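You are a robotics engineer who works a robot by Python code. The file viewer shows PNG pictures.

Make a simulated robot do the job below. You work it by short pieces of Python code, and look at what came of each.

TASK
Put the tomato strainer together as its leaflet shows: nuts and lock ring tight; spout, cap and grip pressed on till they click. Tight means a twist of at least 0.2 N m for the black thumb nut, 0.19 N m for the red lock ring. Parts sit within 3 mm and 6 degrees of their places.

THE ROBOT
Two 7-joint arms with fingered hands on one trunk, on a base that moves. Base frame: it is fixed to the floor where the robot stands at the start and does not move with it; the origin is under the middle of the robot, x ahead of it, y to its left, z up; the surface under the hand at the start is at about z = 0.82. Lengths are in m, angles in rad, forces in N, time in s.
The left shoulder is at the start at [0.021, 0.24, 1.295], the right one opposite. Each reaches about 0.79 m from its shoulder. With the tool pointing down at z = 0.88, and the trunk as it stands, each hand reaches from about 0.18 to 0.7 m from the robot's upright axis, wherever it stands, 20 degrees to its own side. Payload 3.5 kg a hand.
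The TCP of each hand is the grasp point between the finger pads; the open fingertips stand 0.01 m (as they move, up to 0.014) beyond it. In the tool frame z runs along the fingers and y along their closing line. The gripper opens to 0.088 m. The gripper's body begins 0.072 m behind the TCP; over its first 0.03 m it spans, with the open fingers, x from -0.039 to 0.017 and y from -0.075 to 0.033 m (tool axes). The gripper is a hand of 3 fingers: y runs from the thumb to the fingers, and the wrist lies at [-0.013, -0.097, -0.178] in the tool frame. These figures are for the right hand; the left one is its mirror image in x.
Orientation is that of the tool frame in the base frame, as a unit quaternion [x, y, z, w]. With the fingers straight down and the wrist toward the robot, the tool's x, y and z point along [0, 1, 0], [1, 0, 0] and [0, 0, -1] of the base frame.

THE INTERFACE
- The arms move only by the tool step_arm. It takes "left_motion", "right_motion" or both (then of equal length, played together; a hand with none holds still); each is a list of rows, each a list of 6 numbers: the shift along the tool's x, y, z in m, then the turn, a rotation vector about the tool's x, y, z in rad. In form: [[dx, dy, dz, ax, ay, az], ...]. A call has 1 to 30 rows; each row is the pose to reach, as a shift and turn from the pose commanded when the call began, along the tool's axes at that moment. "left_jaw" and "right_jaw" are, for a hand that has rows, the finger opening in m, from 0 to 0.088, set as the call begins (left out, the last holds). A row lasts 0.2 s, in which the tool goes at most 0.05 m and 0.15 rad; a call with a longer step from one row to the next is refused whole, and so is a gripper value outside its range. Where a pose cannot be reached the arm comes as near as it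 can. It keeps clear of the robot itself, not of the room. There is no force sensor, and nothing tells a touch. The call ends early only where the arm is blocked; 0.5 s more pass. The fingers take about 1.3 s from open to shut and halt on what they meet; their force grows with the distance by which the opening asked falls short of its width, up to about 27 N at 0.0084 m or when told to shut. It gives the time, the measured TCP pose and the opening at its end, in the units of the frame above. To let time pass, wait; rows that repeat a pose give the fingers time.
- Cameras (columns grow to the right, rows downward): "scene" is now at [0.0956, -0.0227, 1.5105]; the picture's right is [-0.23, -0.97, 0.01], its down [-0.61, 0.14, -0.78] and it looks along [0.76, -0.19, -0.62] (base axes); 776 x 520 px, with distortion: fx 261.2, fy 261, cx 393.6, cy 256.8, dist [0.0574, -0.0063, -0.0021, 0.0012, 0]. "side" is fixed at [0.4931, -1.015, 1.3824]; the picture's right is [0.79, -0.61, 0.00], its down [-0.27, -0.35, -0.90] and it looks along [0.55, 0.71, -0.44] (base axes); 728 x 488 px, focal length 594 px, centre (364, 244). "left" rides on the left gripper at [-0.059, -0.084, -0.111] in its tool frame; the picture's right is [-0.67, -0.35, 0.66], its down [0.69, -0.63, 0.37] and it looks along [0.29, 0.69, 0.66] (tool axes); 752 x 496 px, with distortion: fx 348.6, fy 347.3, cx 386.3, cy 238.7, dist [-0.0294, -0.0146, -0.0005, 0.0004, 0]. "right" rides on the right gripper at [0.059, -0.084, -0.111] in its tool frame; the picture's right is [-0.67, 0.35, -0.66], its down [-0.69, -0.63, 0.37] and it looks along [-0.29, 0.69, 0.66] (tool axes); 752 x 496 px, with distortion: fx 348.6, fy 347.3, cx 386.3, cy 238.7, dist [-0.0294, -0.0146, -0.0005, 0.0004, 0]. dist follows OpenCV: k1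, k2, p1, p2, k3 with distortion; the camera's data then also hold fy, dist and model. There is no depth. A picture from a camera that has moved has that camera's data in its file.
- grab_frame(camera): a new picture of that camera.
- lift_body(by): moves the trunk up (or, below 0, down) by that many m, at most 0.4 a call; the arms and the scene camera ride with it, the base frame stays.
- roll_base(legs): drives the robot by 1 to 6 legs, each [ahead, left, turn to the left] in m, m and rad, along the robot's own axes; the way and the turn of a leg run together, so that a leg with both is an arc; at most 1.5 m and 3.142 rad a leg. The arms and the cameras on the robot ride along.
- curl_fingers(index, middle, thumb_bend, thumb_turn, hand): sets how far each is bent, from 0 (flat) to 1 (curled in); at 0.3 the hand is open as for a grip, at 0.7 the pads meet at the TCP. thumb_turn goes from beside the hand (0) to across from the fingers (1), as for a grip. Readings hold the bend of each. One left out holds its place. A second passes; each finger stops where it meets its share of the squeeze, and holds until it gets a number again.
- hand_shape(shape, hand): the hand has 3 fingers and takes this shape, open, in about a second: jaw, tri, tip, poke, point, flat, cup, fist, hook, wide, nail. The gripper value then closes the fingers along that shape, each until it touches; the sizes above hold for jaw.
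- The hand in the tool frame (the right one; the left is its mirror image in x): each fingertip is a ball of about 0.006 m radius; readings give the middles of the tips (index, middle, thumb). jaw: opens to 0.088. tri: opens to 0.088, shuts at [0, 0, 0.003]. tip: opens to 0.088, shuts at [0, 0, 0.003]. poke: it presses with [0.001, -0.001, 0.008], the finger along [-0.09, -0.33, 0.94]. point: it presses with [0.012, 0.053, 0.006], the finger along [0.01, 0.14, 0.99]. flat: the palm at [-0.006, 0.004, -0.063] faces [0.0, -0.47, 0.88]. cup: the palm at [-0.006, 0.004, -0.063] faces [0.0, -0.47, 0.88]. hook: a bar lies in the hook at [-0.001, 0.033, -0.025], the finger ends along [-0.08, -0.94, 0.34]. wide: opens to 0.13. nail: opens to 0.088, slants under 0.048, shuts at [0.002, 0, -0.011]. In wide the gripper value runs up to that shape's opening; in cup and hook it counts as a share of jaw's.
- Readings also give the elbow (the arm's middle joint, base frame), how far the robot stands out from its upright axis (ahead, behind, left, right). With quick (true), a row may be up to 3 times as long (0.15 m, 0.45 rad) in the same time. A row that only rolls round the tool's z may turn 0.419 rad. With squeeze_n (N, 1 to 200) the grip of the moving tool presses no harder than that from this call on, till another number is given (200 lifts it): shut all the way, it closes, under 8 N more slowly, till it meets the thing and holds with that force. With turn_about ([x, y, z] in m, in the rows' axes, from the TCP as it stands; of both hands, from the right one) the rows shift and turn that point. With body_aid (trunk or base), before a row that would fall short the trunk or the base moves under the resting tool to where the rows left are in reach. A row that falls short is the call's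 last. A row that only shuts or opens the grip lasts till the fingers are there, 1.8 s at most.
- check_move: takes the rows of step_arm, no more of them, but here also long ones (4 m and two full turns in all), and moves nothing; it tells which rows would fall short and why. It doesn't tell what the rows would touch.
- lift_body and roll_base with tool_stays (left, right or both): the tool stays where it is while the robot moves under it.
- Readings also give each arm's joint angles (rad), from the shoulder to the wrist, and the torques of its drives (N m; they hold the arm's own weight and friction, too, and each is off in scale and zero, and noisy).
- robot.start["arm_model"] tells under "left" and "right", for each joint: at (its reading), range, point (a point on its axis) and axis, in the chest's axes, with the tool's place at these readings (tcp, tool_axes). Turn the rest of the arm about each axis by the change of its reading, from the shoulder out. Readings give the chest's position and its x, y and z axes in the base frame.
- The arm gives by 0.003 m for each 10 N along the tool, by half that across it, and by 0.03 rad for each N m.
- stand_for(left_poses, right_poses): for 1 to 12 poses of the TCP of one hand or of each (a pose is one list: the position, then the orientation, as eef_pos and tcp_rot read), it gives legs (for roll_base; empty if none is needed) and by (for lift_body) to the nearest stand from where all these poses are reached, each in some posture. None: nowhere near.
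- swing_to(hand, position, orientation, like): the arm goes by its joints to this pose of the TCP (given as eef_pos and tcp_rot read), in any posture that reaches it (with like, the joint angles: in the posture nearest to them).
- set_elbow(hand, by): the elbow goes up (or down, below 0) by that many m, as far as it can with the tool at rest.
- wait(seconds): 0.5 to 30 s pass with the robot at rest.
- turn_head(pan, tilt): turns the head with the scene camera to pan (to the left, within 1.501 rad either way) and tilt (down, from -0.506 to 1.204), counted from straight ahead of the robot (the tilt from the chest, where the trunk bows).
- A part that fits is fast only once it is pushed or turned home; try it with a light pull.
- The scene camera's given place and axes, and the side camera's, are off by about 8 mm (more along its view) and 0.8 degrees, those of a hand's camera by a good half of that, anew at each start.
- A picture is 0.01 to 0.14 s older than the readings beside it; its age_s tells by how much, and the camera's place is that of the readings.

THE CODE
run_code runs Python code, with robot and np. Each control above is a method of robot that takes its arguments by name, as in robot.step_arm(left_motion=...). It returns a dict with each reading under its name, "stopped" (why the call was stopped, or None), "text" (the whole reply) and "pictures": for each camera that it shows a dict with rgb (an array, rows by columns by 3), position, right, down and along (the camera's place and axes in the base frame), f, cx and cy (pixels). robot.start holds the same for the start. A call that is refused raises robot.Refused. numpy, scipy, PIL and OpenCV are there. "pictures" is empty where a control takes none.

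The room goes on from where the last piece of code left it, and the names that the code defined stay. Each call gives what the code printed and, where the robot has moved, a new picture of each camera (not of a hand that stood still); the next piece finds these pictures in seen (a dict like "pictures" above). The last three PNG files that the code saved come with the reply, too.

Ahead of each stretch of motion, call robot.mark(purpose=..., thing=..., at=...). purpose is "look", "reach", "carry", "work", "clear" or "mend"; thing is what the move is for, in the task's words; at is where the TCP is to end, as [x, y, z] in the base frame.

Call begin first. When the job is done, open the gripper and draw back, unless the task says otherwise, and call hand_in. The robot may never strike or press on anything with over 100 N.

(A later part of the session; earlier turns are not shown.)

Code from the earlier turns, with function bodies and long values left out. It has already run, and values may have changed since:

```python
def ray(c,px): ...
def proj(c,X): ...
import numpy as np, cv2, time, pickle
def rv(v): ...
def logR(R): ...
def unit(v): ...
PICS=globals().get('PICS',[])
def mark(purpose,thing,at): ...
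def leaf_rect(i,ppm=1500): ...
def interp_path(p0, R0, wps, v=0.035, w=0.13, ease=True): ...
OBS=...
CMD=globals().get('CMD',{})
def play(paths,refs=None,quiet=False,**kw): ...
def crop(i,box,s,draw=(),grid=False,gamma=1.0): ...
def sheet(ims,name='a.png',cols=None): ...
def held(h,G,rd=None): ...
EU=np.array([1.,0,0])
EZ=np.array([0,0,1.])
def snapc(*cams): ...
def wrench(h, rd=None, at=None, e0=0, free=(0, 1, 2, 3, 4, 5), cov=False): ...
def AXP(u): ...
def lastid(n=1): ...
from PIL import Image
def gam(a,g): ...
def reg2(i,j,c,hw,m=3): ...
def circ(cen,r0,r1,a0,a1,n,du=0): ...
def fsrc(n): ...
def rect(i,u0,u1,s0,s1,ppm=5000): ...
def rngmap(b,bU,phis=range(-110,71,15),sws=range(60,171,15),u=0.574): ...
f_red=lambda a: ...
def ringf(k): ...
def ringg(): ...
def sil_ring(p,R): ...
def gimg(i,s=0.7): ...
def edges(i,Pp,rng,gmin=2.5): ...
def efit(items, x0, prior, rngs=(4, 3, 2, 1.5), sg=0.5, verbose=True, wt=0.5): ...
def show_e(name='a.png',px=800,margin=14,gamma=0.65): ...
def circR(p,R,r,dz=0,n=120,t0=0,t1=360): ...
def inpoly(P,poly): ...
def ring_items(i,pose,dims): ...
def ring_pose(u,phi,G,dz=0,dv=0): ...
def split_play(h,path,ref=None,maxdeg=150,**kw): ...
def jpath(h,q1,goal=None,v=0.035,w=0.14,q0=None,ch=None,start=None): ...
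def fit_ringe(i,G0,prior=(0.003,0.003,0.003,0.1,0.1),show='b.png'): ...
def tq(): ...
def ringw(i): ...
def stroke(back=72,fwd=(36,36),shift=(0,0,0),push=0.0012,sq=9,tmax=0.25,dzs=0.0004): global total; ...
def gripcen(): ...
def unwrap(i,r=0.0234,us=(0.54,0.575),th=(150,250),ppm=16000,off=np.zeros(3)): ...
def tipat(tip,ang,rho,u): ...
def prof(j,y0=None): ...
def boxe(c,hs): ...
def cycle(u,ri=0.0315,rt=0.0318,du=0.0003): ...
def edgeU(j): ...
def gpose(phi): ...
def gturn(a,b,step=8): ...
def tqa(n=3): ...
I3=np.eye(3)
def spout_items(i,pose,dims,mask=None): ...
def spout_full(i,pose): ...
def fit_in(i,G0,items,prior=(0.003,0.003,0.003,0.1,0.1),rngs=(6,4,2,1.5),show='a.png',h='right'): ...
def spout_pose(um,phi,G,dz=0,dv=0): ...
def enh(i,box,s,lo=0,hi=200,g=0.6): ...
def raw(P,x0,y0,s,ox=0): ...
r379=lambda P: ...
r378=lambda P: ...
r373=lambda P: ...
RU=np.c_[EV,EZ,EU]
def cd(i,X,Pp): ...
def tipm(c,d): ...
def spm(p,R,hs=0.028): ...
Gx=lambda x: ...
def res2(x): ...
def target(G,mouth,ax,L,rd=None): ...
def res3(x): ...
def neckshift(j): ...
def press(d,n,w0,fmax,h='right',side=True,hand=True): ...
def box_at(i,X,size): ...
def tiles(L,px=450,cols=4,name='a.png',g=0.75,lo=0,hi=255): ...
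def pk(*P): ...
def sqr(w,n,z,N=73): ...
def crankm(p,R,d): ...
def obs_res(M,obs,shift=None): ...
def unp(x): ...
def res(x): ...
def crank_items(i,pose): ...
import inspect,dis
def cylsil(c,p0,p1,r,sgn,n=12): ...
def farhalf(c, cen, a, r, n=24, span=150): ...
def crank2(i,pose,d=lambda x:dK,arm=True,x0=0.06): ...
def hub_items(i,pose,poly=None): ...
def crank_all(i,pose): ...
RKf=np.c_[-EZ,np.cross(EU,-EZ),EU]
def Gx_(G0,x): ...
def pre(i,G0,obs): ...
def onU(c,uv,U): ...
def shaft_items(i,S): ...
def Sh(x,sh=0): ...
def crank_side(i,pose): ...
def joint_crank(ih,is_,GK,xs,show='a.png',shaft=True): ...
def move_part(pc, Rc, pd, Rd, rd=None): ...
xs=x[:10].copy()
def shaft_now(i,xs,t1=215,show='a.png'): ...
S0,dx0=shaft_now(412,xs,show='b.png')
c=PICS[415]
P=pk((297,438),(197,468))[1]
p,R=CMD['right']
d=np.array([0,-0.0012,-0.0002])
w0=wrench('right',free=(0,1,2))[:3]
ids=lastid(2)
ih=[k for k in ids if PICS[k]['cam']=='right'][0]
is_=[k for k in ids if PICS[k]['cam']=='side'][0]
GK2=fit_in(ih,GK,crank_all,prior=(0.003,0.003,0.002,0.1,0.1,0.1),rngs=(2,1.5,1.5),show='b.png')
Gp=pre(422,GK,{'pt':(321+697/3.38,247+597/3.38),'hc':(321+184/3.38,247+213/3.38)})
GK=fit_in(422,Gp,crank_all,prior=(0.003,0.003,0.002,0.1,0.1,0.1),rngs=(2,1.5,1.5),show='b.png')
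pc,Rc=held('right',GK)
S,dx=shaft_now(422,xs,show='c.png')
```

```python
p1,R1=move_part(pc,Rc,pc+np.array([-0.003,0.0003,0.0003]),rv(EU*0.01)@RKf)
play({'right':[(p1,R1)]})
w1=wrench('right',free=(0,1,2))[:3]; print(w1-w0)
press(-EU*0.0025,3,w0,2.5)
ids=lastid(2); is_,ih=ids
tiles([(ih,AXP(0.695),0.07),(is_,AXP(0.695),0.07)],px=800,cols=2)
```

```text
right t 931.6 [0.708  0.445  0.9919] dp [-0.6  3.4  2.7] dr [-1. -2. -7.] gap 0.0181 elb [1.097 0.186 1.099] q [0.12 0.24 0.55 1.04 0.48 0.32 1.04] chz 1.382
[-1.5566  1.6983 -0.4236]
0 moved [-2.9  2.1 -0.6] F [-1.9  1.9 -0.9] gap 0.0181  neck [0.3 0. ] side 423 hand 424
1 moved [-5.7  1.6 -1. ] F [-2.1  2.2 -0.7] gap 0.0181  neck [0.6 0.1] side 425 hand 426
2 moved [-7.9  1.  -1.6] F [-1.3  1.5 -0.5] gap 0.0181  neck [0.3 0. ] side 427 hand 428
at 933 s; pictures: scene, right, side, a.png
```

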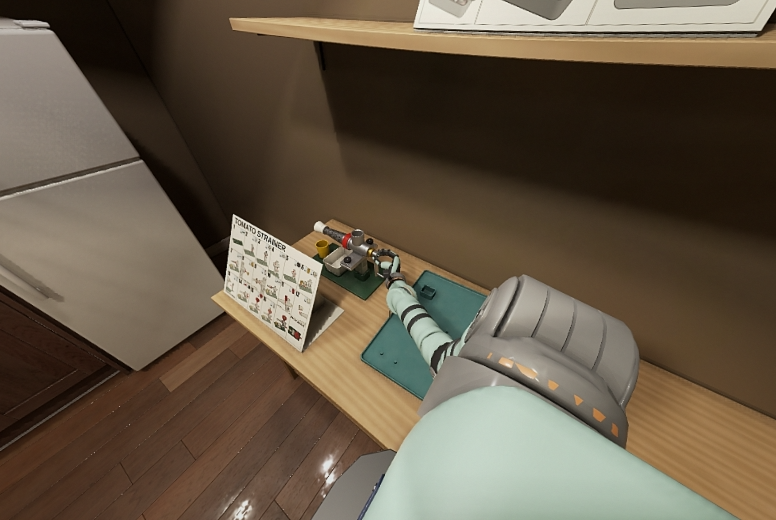

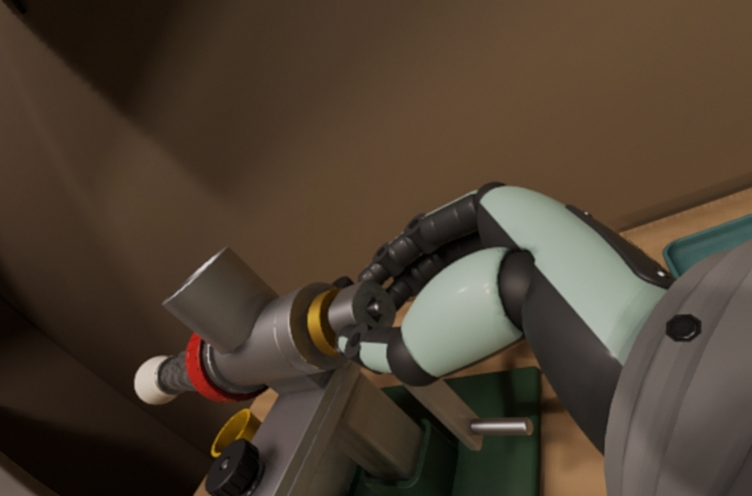

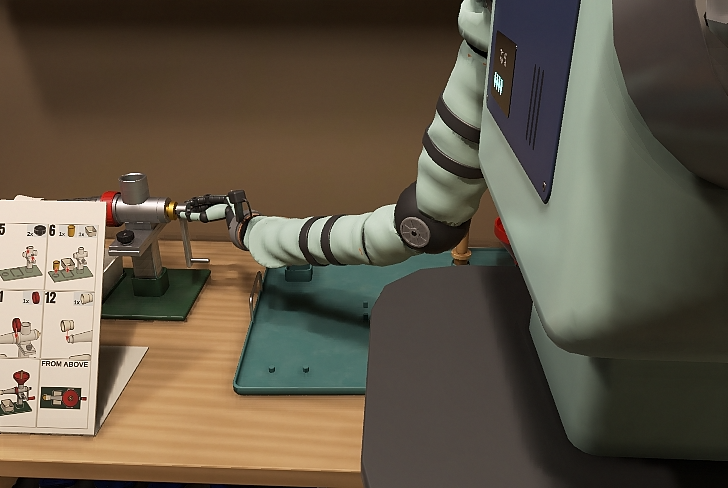

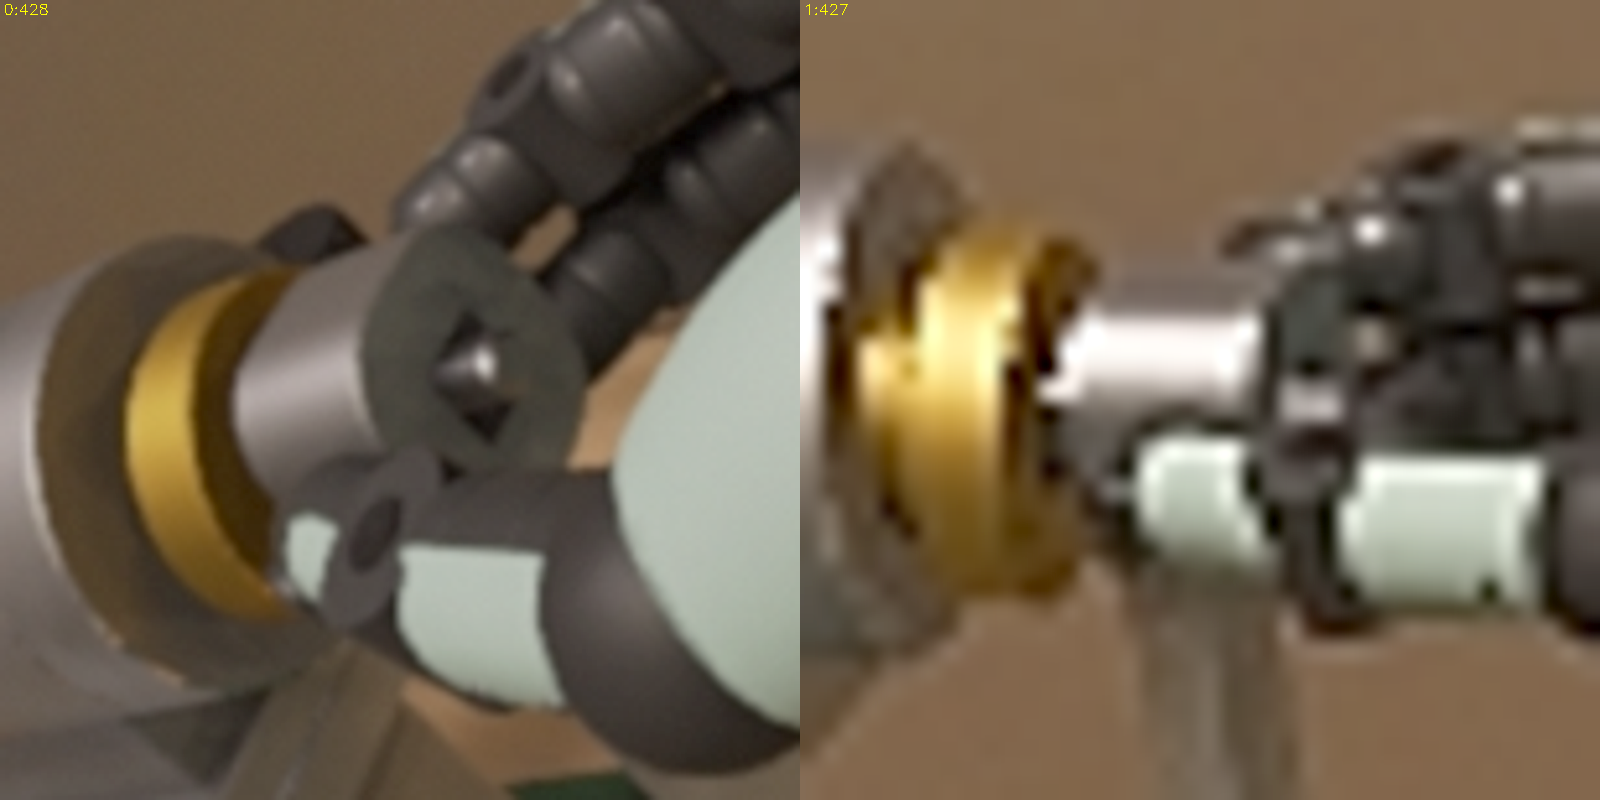

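```python
press(-EU*0.003,6,w0,5.0)
ids=lastid(2); is_,ih=ids
tiles([(ih,AXP(0.685),0.07),(is_,AXP(0.685),0.07)],px=800,cols=2)
```

```text
0 moved [-2.9  0.   1.3] F [-1.7  1.4 -0.5] gap 0.0181  neck [0.3 0. ] side 429 hand 430
1 moved [-4.9  0.7  0.5] F [-2.4  2.3 -0.3] gap 0.0181  neck [0.5 0.1] side 431 hand 432
2 moved [-8.7 -0.   0.4] F [-3.6  4.1 -0.9] gap 0.0181  neck [0.3 0. ] side 433 hand 434
3 moved [-10.8   0.3  -0.2] F [-3.9  2.3 -0.9] gap 0.0181  neck [-1.5 -0.1] side 435 hand 436
4 moved [-12.8  -0.1   0.8] F [-6.9  3.5 -1.3] gap 0.0181  neck [-2.9 -0. ] side 437 hand 438
at 936 s; pictures: scene, right, side, a.png
```

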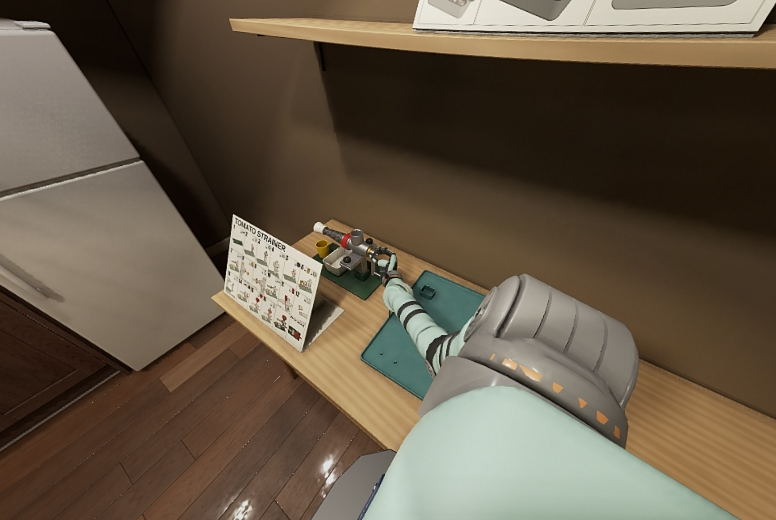

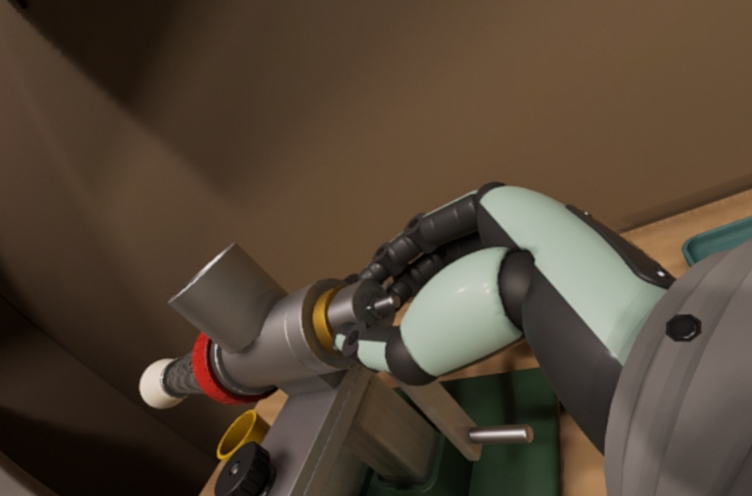

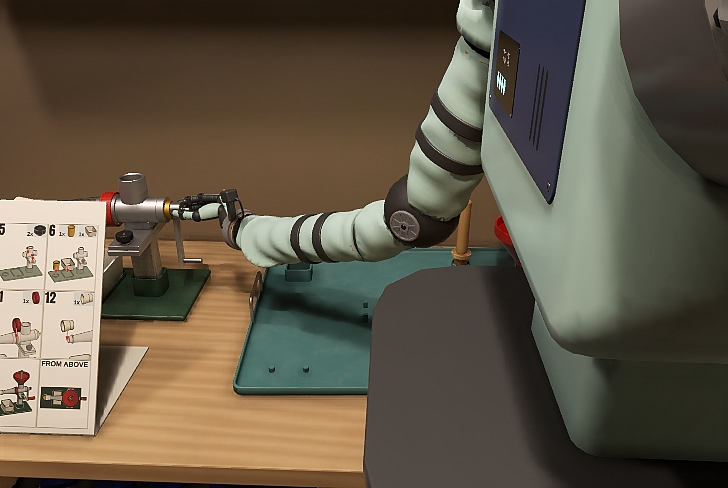

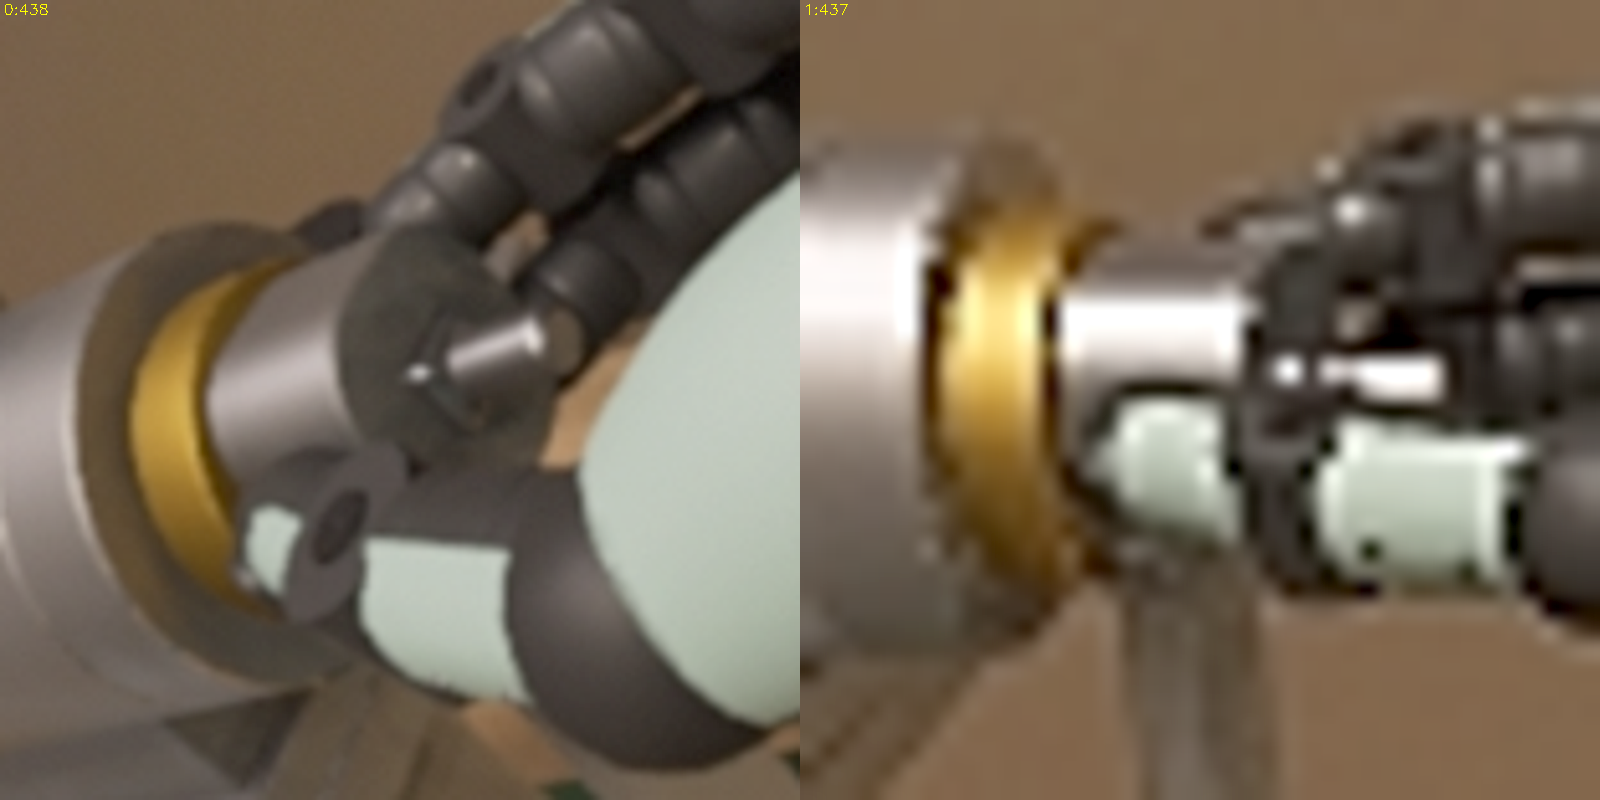

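```python
p,R=CMD['right']
play({'right':[(p+EU*0.002,R),(p+EU*0.004+np.array([0,-0.0005,0]),R)]})
print(wrench('right',free=(0,1,2))[:3]-w0)
snapc('side'); print(neckshift(lastid(1)))
mark('clear','crank',AXP(0.76))
p,R=CMD['right']
path=[(p,R)]*3+interp_path(p,R,[(p+EU*0.03,R),(p+EU*0.07+EZ*0.012,R)],0.015,0.1)
play({'right':path},right_jaw=0.045)
snapc('right','side'); ih,is_=lastid(2); print(neckshift(is_))
tiles([(ih,AXP(0.685),0.07),(is_,AXP(0.685),0.07),(ih,AXP(0.685)-EZ*0.04,0.2),(is_,AXP(0.685)-EZ*0.04,0.2)],px=700,cols=2)
```

```text
right t 936.5 [0.6891 0.4454 0.9891] dp [-1.   4.2 -0.1] dr [-1. -2. -5.] gap 0.0181 elb [1.079 0.19  1.105] q [0.18 0.26 0.54 0.96 0.47 0.36 1.03] chz 1.381
[-0.9357  0.5111 -1.0591]
pics [('side', 439)]
[-1.9 -0. ]
right t 939.7 [0.7577 0.4443 1.0022] dp [-2.5  3.1  1. ] dr [-1. -2. -5.] gap 0.0432 elb [1.149 0.171 1.09 ] q [-0.03  0.19  0.57  1.27  0.52  0.23  1.06] chz 1.382
pics [('right', 440), ('side', 441)]
[0.5 0. ]
at 940 s; pictures: scene, right, side, a.png
```

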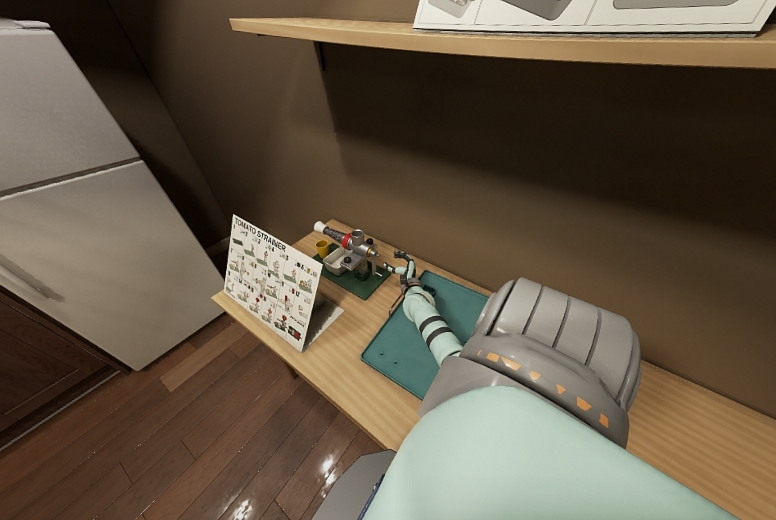

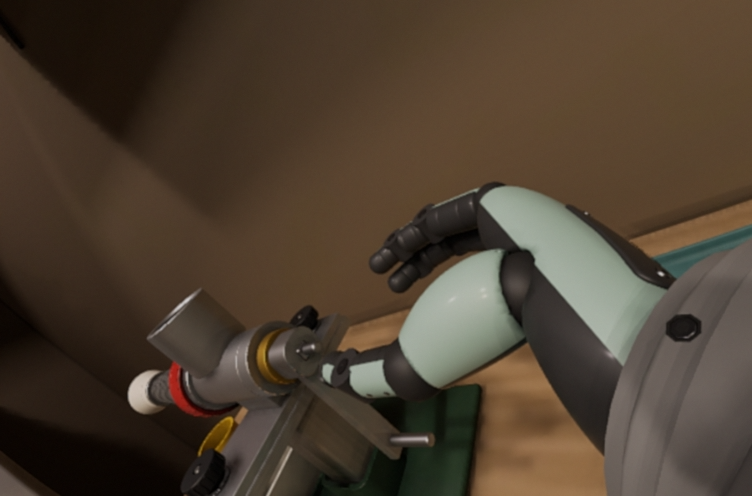

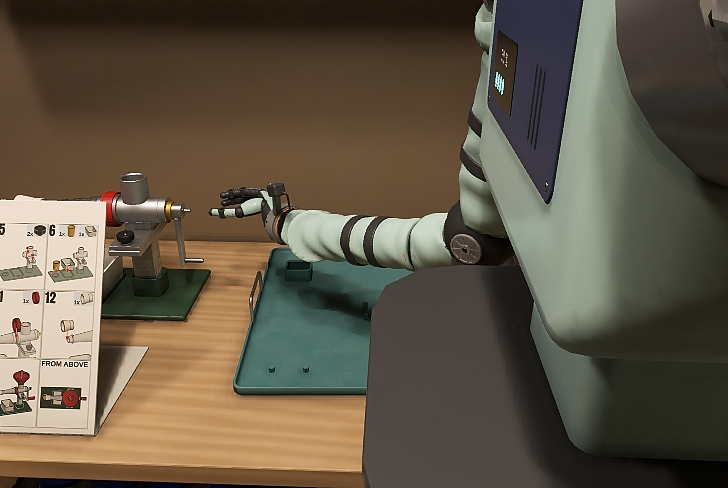

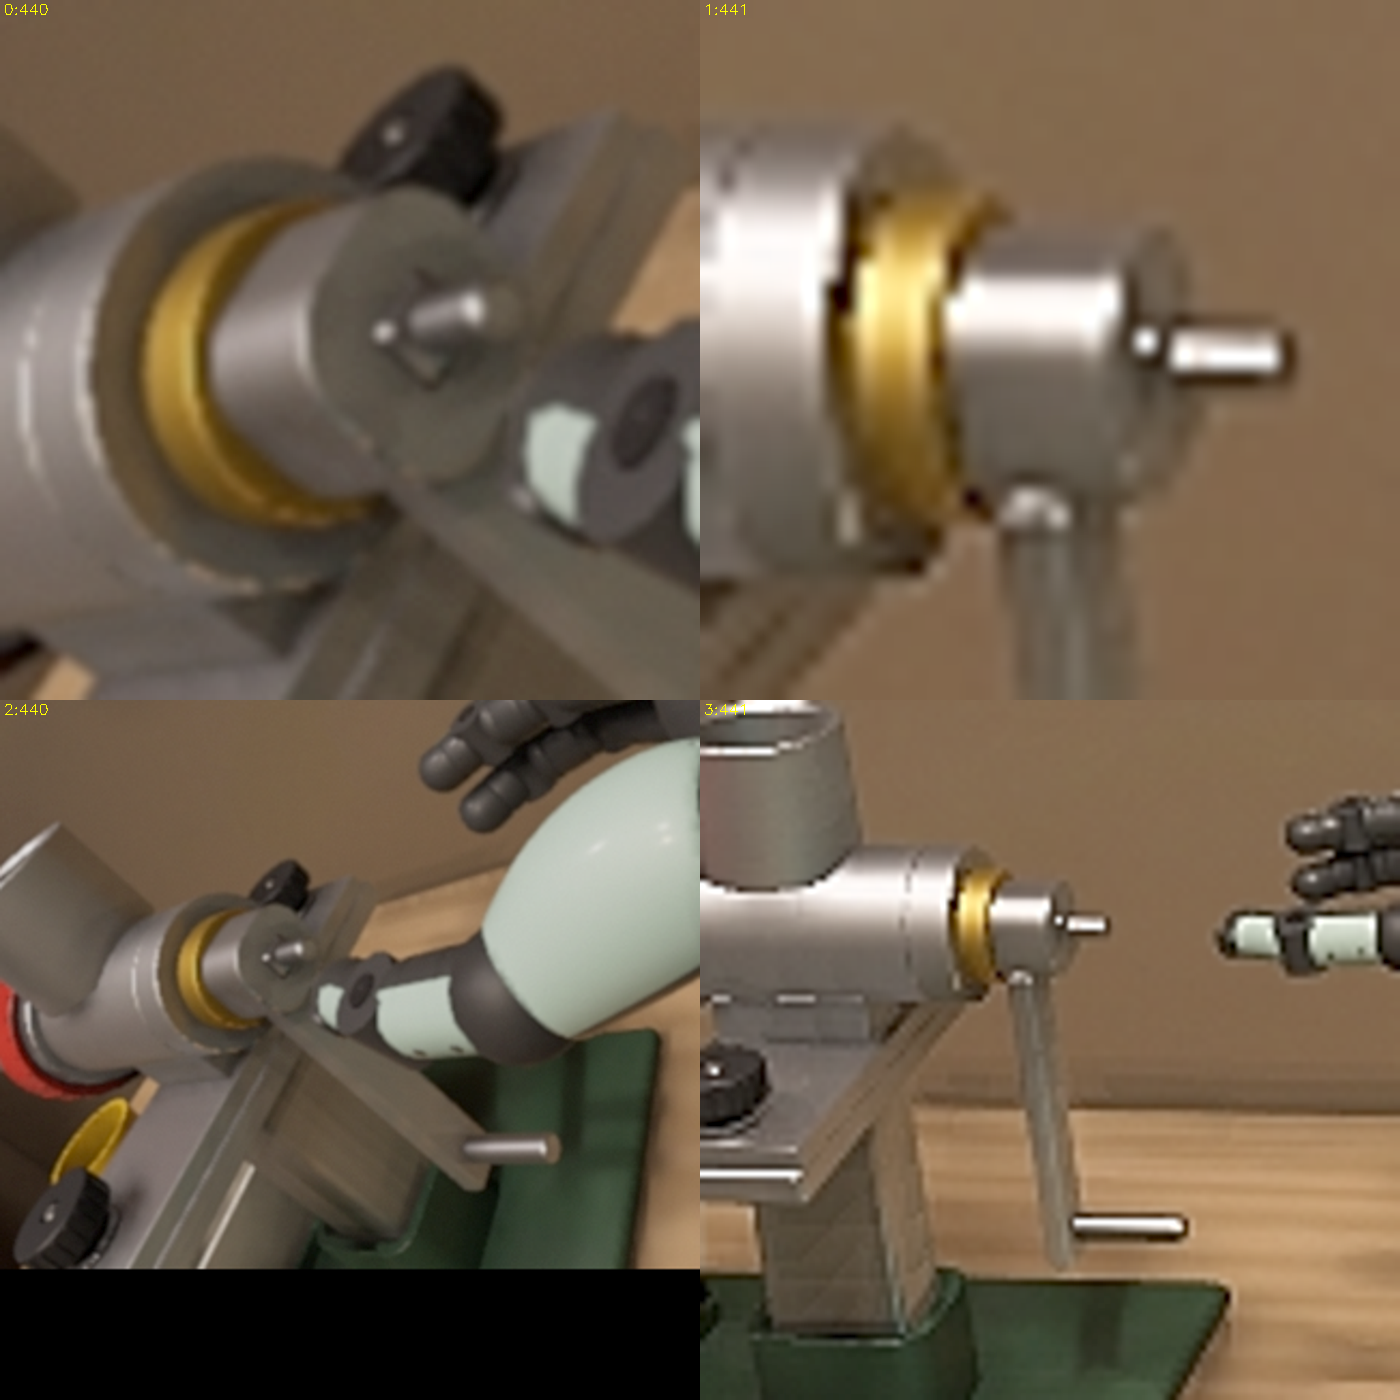

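```python
tiles([(440,AXP(0.70)-EZ*0.094,0.07),(441,AXP(0.70)-EZ*0.094,0.07),(440,AXP(0.695),0.05),(441,AXP(0.695),0.05)],px=700,cols=2)
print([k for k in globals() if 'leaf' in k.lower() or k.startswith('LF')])
print([(k,c['cam']) for k,c in enumerate(PICS) if k<30])
```

```text
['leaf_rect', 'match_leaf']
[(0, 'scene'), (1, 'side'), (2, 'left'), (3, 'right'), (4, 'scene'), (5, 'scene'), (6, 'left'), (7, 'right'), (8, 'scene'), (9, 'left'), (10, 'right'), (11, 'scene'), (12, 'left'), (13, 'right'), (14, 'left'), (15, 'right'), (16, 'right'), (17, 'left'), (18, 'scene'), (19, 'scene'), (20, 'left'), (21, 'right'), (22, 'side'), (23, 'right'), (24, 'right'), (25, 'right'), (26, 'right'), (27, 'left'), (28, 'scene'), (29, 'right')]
at 940 s; pictures: a.png
```

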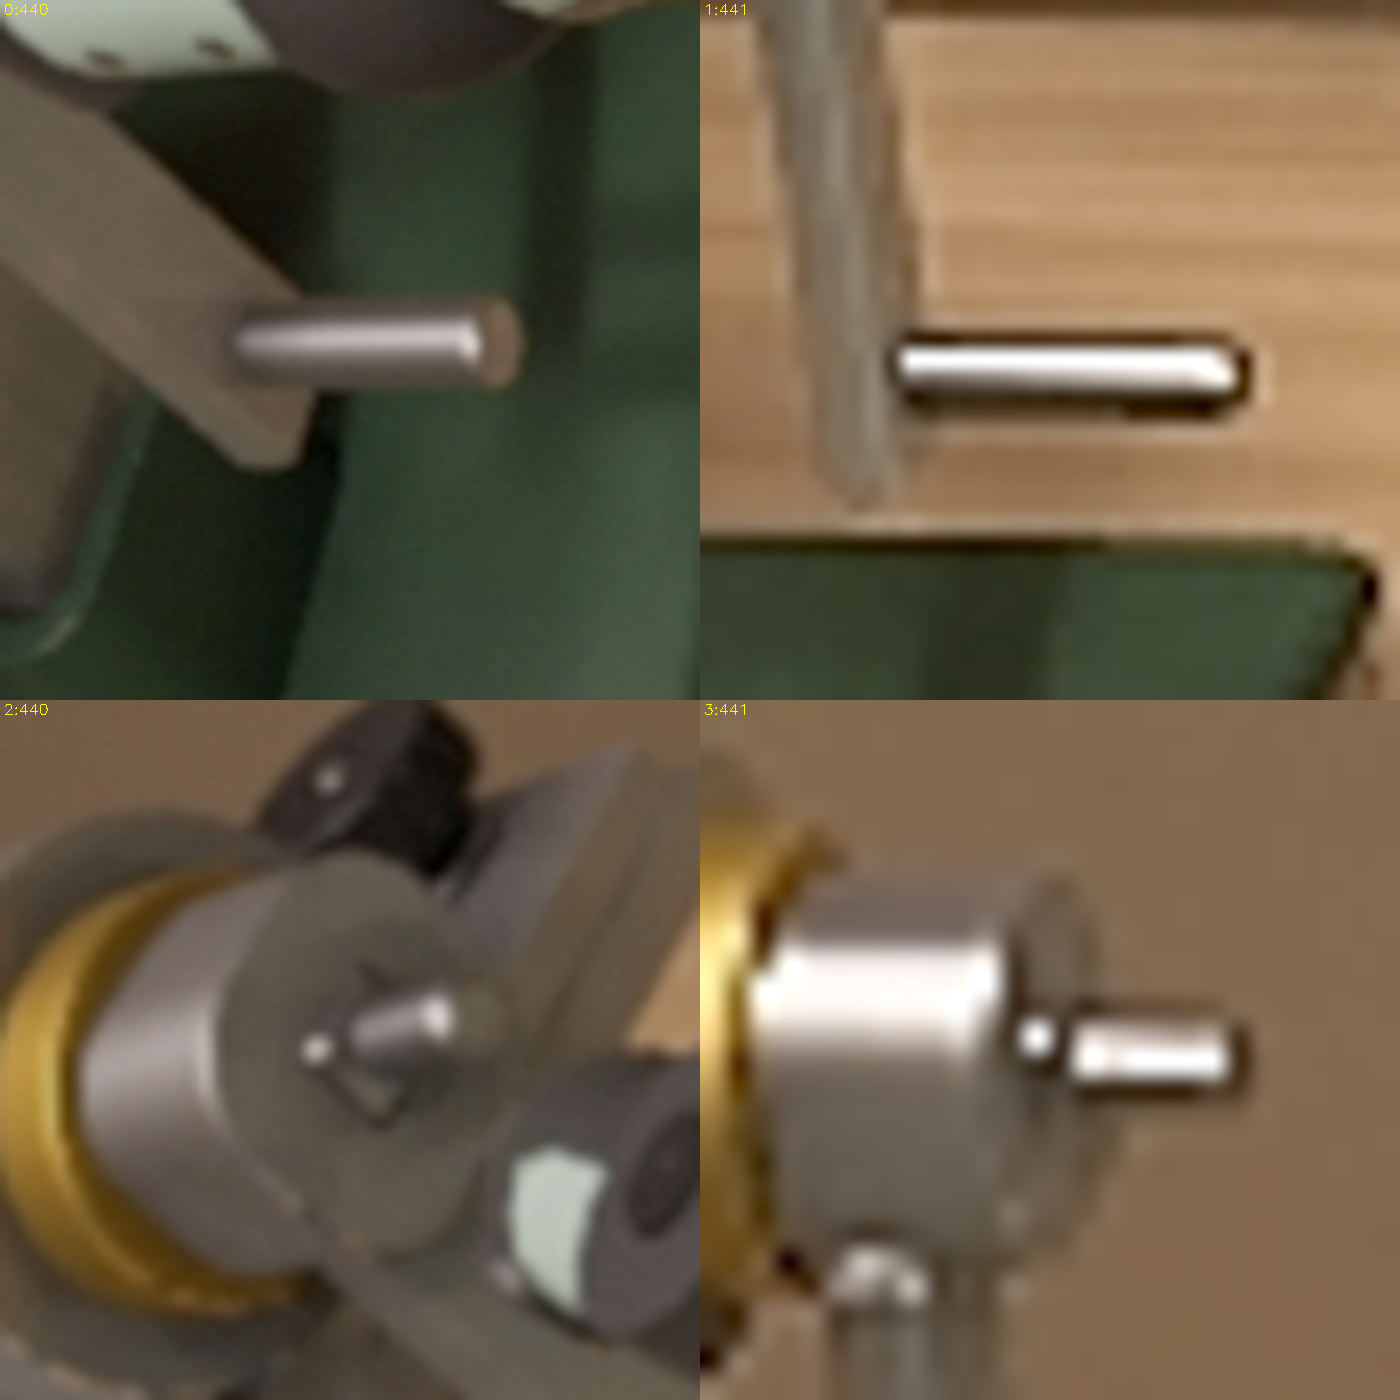

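```python
def tri2(obs):
    A=np.zeros((3,3)); b=np.zeros(3); L=[]
    for i,uv in obs:
        c=PICS[i]; d=unit(np.ravel(ray(c,np.ravel(uv)))); M=I3-np.outer(d,d); A+=M; b+=M@c['position']; L.append((M,c['position']))
    X=np.linalg.solve(A,b); return X,[round(float(np.linalg.norm(M@(X-o))*1e3),1) for M,o in L]
print('pin tip',tri2([pk((497,345)),pk((1232,372))]))
print('pin base',tri2([pk((255,345)),pk((908,366))]))
print('shaft tip',tri2([pk((472,1020)),pk((1228,1058))]))
print('hub top',tri2([pk((368,1050)),pk((1062,1062))]))
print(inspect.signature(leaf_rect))
import os; print([f for f in os.listdir('.') if f.endswith('.png')])
```

```text
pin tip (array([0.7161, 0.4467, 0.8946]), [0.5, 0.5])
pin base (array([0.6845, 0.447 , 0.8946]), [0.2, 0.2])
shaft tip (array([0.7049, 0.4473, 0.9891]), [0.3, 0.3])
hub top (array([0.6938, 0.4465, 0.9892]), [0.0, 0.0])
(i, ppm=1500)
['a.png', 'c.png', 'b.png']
at 940 s; pictures: none, as the robot has not moved
```

```python
Xl=np.array([0.50,0.19,0.88])
sc=[]
for k,c in enumerate(PICS):
    d=(Xl-c['position'])@c['along']
    if d<0.05: continue
    u=np.ravel(proj(c,Xl)); H,W=c['rgb'].shape[:2]
    if 40<u[0]<W-40 and 40<u[1]<H-40 and c['position'][1]<0.15: sc.append((round(c['f']/d),k,c['cam']))
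sc.sort(reverse=True); print(sc[:15])
fsrc('leaf_rect')
```

```text
[(1417, 6, 'left'), (1398, 215, 'right'), (1222, 13, 'right'), (1132, 15, 'right'), (1117, 3, 'right'), (995, 10, 'right'), (965, 9, 'left'), (959, 16, 'right'), (754, 7, 'right'), (508, 19, 'scene'), (507, 38, 'scene'), (507, 35, 'scene'), (507, 32, 'scene'), (507, 28, 'scene'), (506, 45, 'scene')]
# none leaf_rect
at 940 s; pictures: none, as the robot has not moved
```

```python
ims=[]
for k in(7,9,10,16,19,1):
    try:
        r=leaf_rect(k,2500); a=np.array(r) if not isinstance(r,tuple) else np.array(r[0]); print(k,a.shape); ims.append(Image.fromarray(a.astype(np.uint8)))
    except Exception as e: print(k,e)
sheet([i.resize((i.width*2//3,i.height*2//3)) for i in ims],'a.png',2)
```

```text
7 rectify() takes 6 positional arguments but 7 were given
9 rectify() takes 6 positional arguments but 7 were given
10 rectify() takes 6 positional arguments but 7 were given
16 rectify() takes 6 positional arguments but 7 were given
19 rectify() takes 6 positional arguments but 7 were given
1 rectify() takes 6 positional arguments but 7 were given
Traceback (most recent call last):
  File "code473", line 6, in <module>
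    sheet([i.resize((i.width*2//3,i.height*2//3)) for i in ims],'a.png',2)
    ~~~~~^^^^^^^^^^^^^^^^^^^^^^^^^^^^^^^^^^^^^^^^^^^^^^^^^^^^^^^^^^^^^^^^^
ValueError: max() iterable argument is empty
at 940 s; pictures: none, as the robot has not moved
```

```python
sheet([Image.fromarray(PICS[k]['rgb']) for k in(7,9,10,16,19,215)],'a.png',2)
```

```text
at 940 s; pictures: a.png
```

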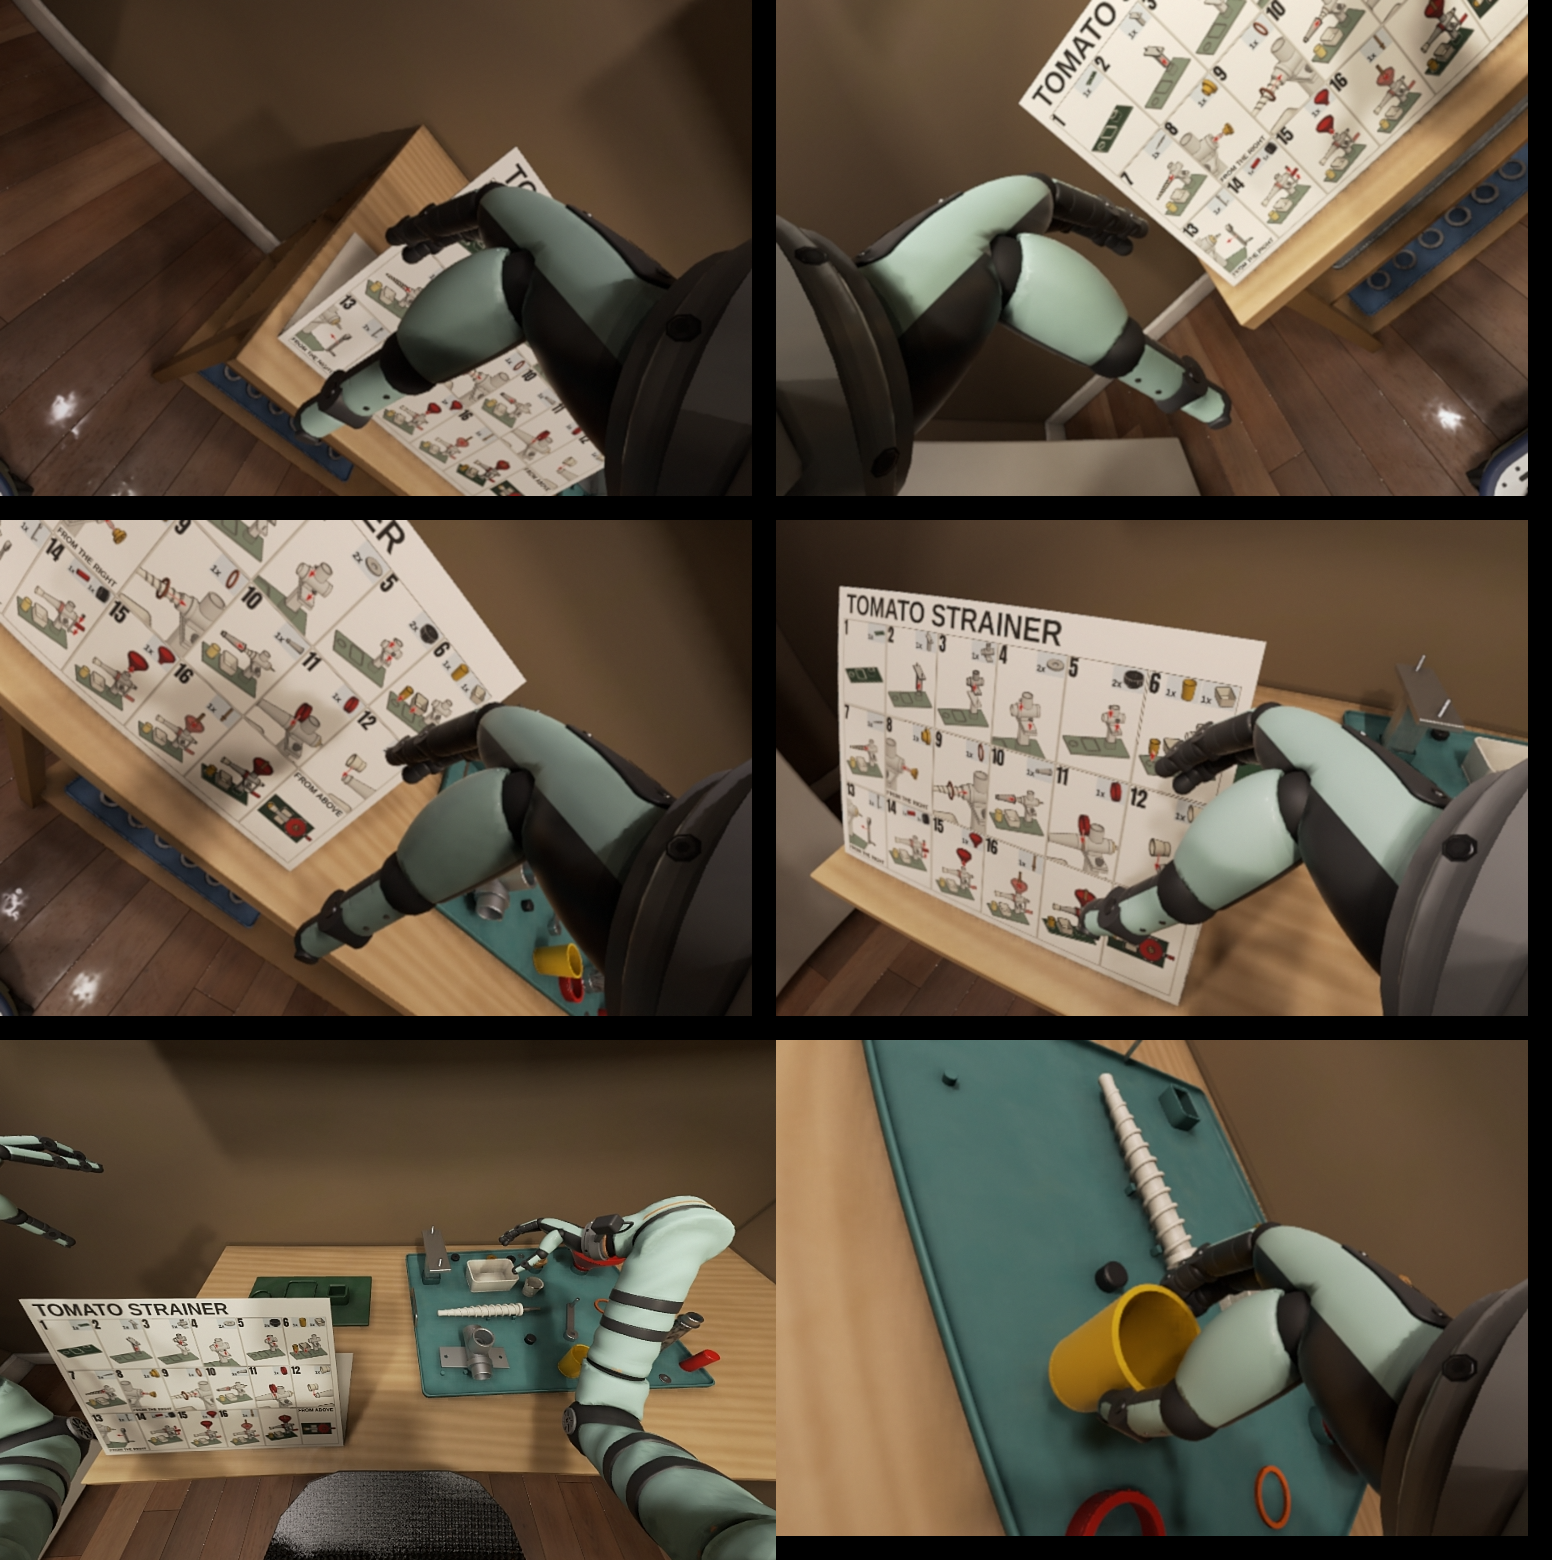

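```python
def big(k,box,s,rot=0):
    im=Image.fromarray(PICS[k]['rgb']).crop(box); im=im.resize((int(im.width*s),int(im.height*s)),Image.BICUBIC); return im.rotate(rot,Image.BICUBIC)
sheet([big(10,(0,10,130,140),5.5,38),big(10,(60,80,190,210),5.5,38),big(10,(130,130,260,260),5.5,38),big(10,(185,190,345,350),4.5,38),big(441,(0,330,110,440),6.5),big(9,(400,130,550,280),4.7,-50)],'a.png',3)
```

```text
at 940 s; pictures: none, as the robot has not moved
```

View a.png

```text
The path a.png is not an absolute path, it should start with `/`. Maybe you meant /a.png?
```

```python
sheet([big(10,(0,10,130,140),4,38),big(10,(60,80,190,210),4,38),big(10,(130,130,260,260),4,38),big(10,(185,190,345,350),3.25,38),big(441,(0,330,110,440),4.7),big(9,(400,130,550,280),3.45,-50)],'b.png',3)
```

```text
at 940 s; pictures: b.png
```

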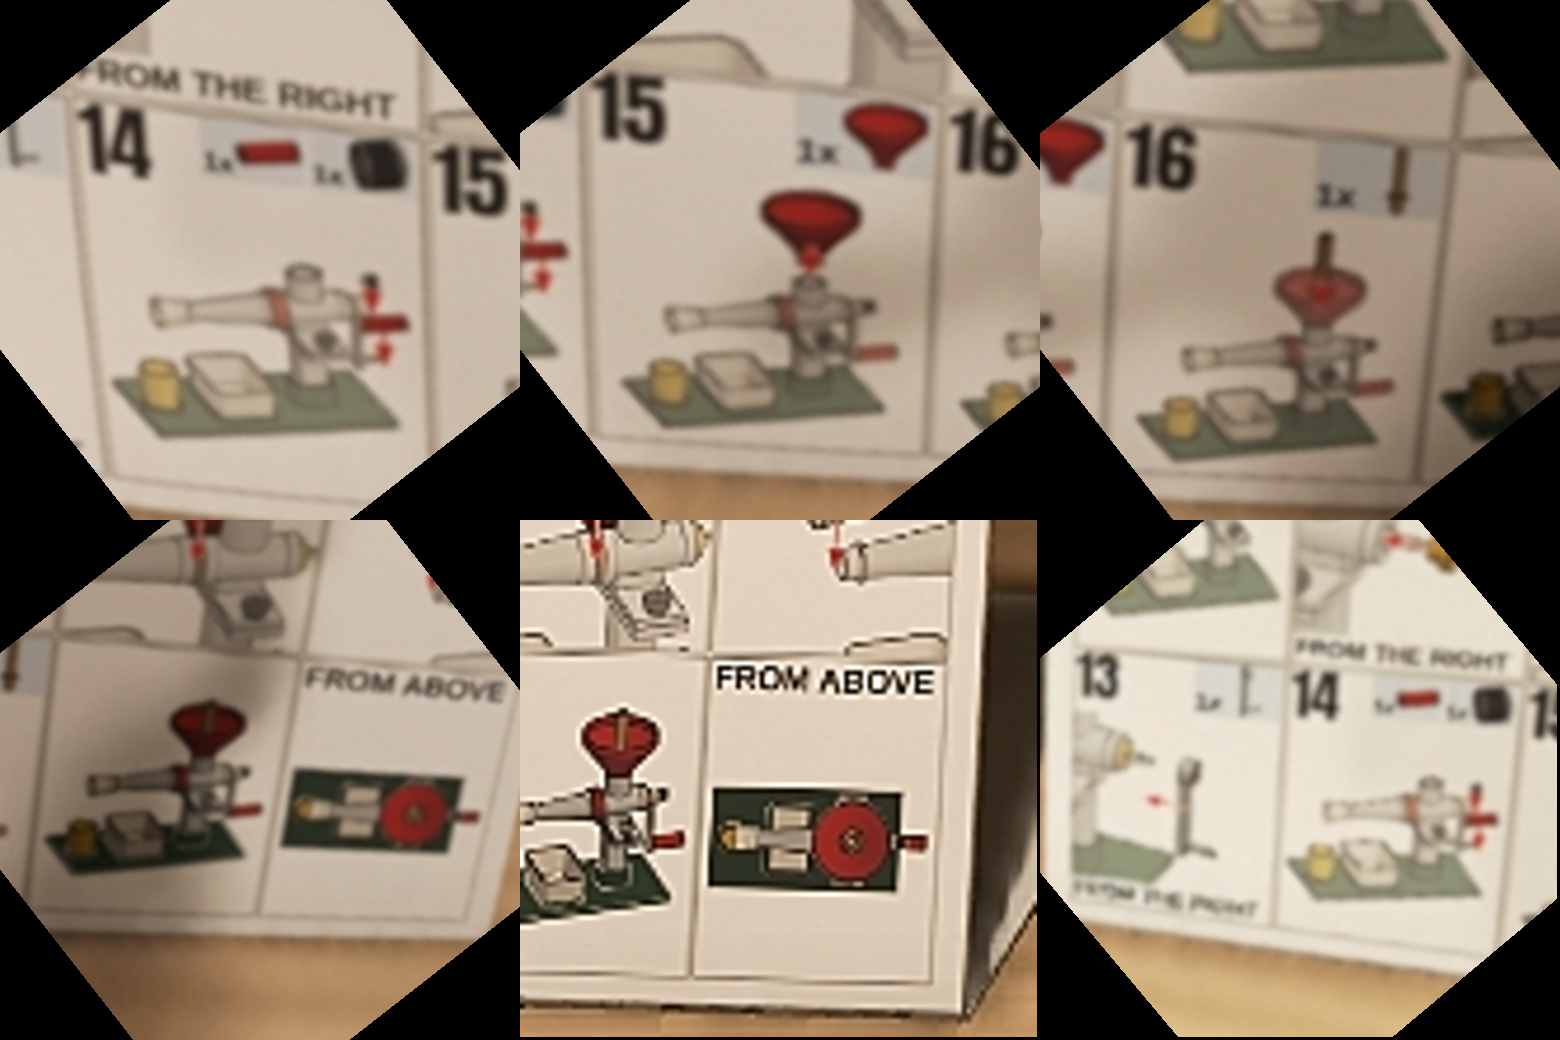

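```python
print(OBS['shaft'],OBS['handleL'],OBS['cap'],OBS['grip'],OBS['tray'],OBS['gbase'],sep='\n')
def cyl_items(i,pose,r,h,rt=None,full_top=True,mask=None,bottom=True):
    # pose(x)->(top centre,R) with z out of the closed top; r,h functions of x
    c=PICS[i]; L=[]
    for s in(1,-1): L.append((i,lambda x,s=s: cylsil(c,pose(x)[0]-pose(x)[1][:,2]*0.002,pose(x)[0]-pose(x)[1][:,2]*(h(x)-0.001),r(x),s,8),mask))
    L.append((i,lambda x: farhalf(c,pose(x)[0]-pose(x)[1][:,2]*0.0004,pose(x)[1][:,2],r(x)-0.0003,30,160),mask))
    if bottom: L.append((i,lambda x: farhalf(c,pose(x)[0]-pose(x)[1][:,2]*h(x),-pose(x)[1][:,2],r(x),30,160),mask))
    return L
ids=[407,408,409,410,411]
it=[]
for k,i in enumerate(ids):
    it+=cyl_items(i,lambda x,k=k:(np.array([x[0],x[1],0.8262+x[3]])+x[4+3*k:7+3*k],I3),lambda x:x[2],lambda x:x[3])
x=efit(it,np.r_[1.0884,0.3159,0.011,0.013,np.zeros(15)],[0.005,0.005,0.002,0.003]+[0.0013]*15,rngs=(6,4,2,1.5)); show_e('a.png',320,10)
pCap=np.array([x[0],x[1],0.8262+x[3]]); rCap,hCap=x[2],x[3]; print(pCap,rCap,hCap)
```

```text
('c', array([0.668 , 0.445 , 0.9905]), array([0.711 , 0.445 , 0.9905]), 0.005)
('b', array([0.8   , 0.415 , 0.8475]), array([0.005 , 0.055 , 0.0275]), None)
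('c', [1.088, 0.316, 0.82], [1.088, 0.316, 0.84], 0.011)
('c', [np.float64(1.3971166704189881), np.float64(0.25076817188475053), 0.82], [np.float64(1.3971166704189881), np.float64(0.25076817188475053), np.float64(0.8847793433768505)], 0.0115)
('b', array([1.11  , 0.4175, 0.8235]), array([0.31  , 0.2225, 0.0035]), None)
('b', array([0.535 , 0.4475, 0.825 ]), array([0.165 , 0.0825, 0.005 ]), None)
efit [ 1.0873  0.316   0.0107  0.0146 -0.0001 -0.0009 -0.0002  0.0002 -0.0008 -0.0004  0.0004  0.0006 -0.0003  0.0004  0.0005 -0.0003 -0.0011  0.0007  0.0011] sd [0.81 0.65 0.08 0.19 0.83 0.66 1.01 0.82 0.66 0.74 0.83 0.67 0.72 0.83 0.66 0.72 0.82 0.66 0.86] n 380 med 0.16
[1.0873 0.316  0.8408] 0.010748965934821757 0.014631415183583288
at 940 s; pictures: a.png
```

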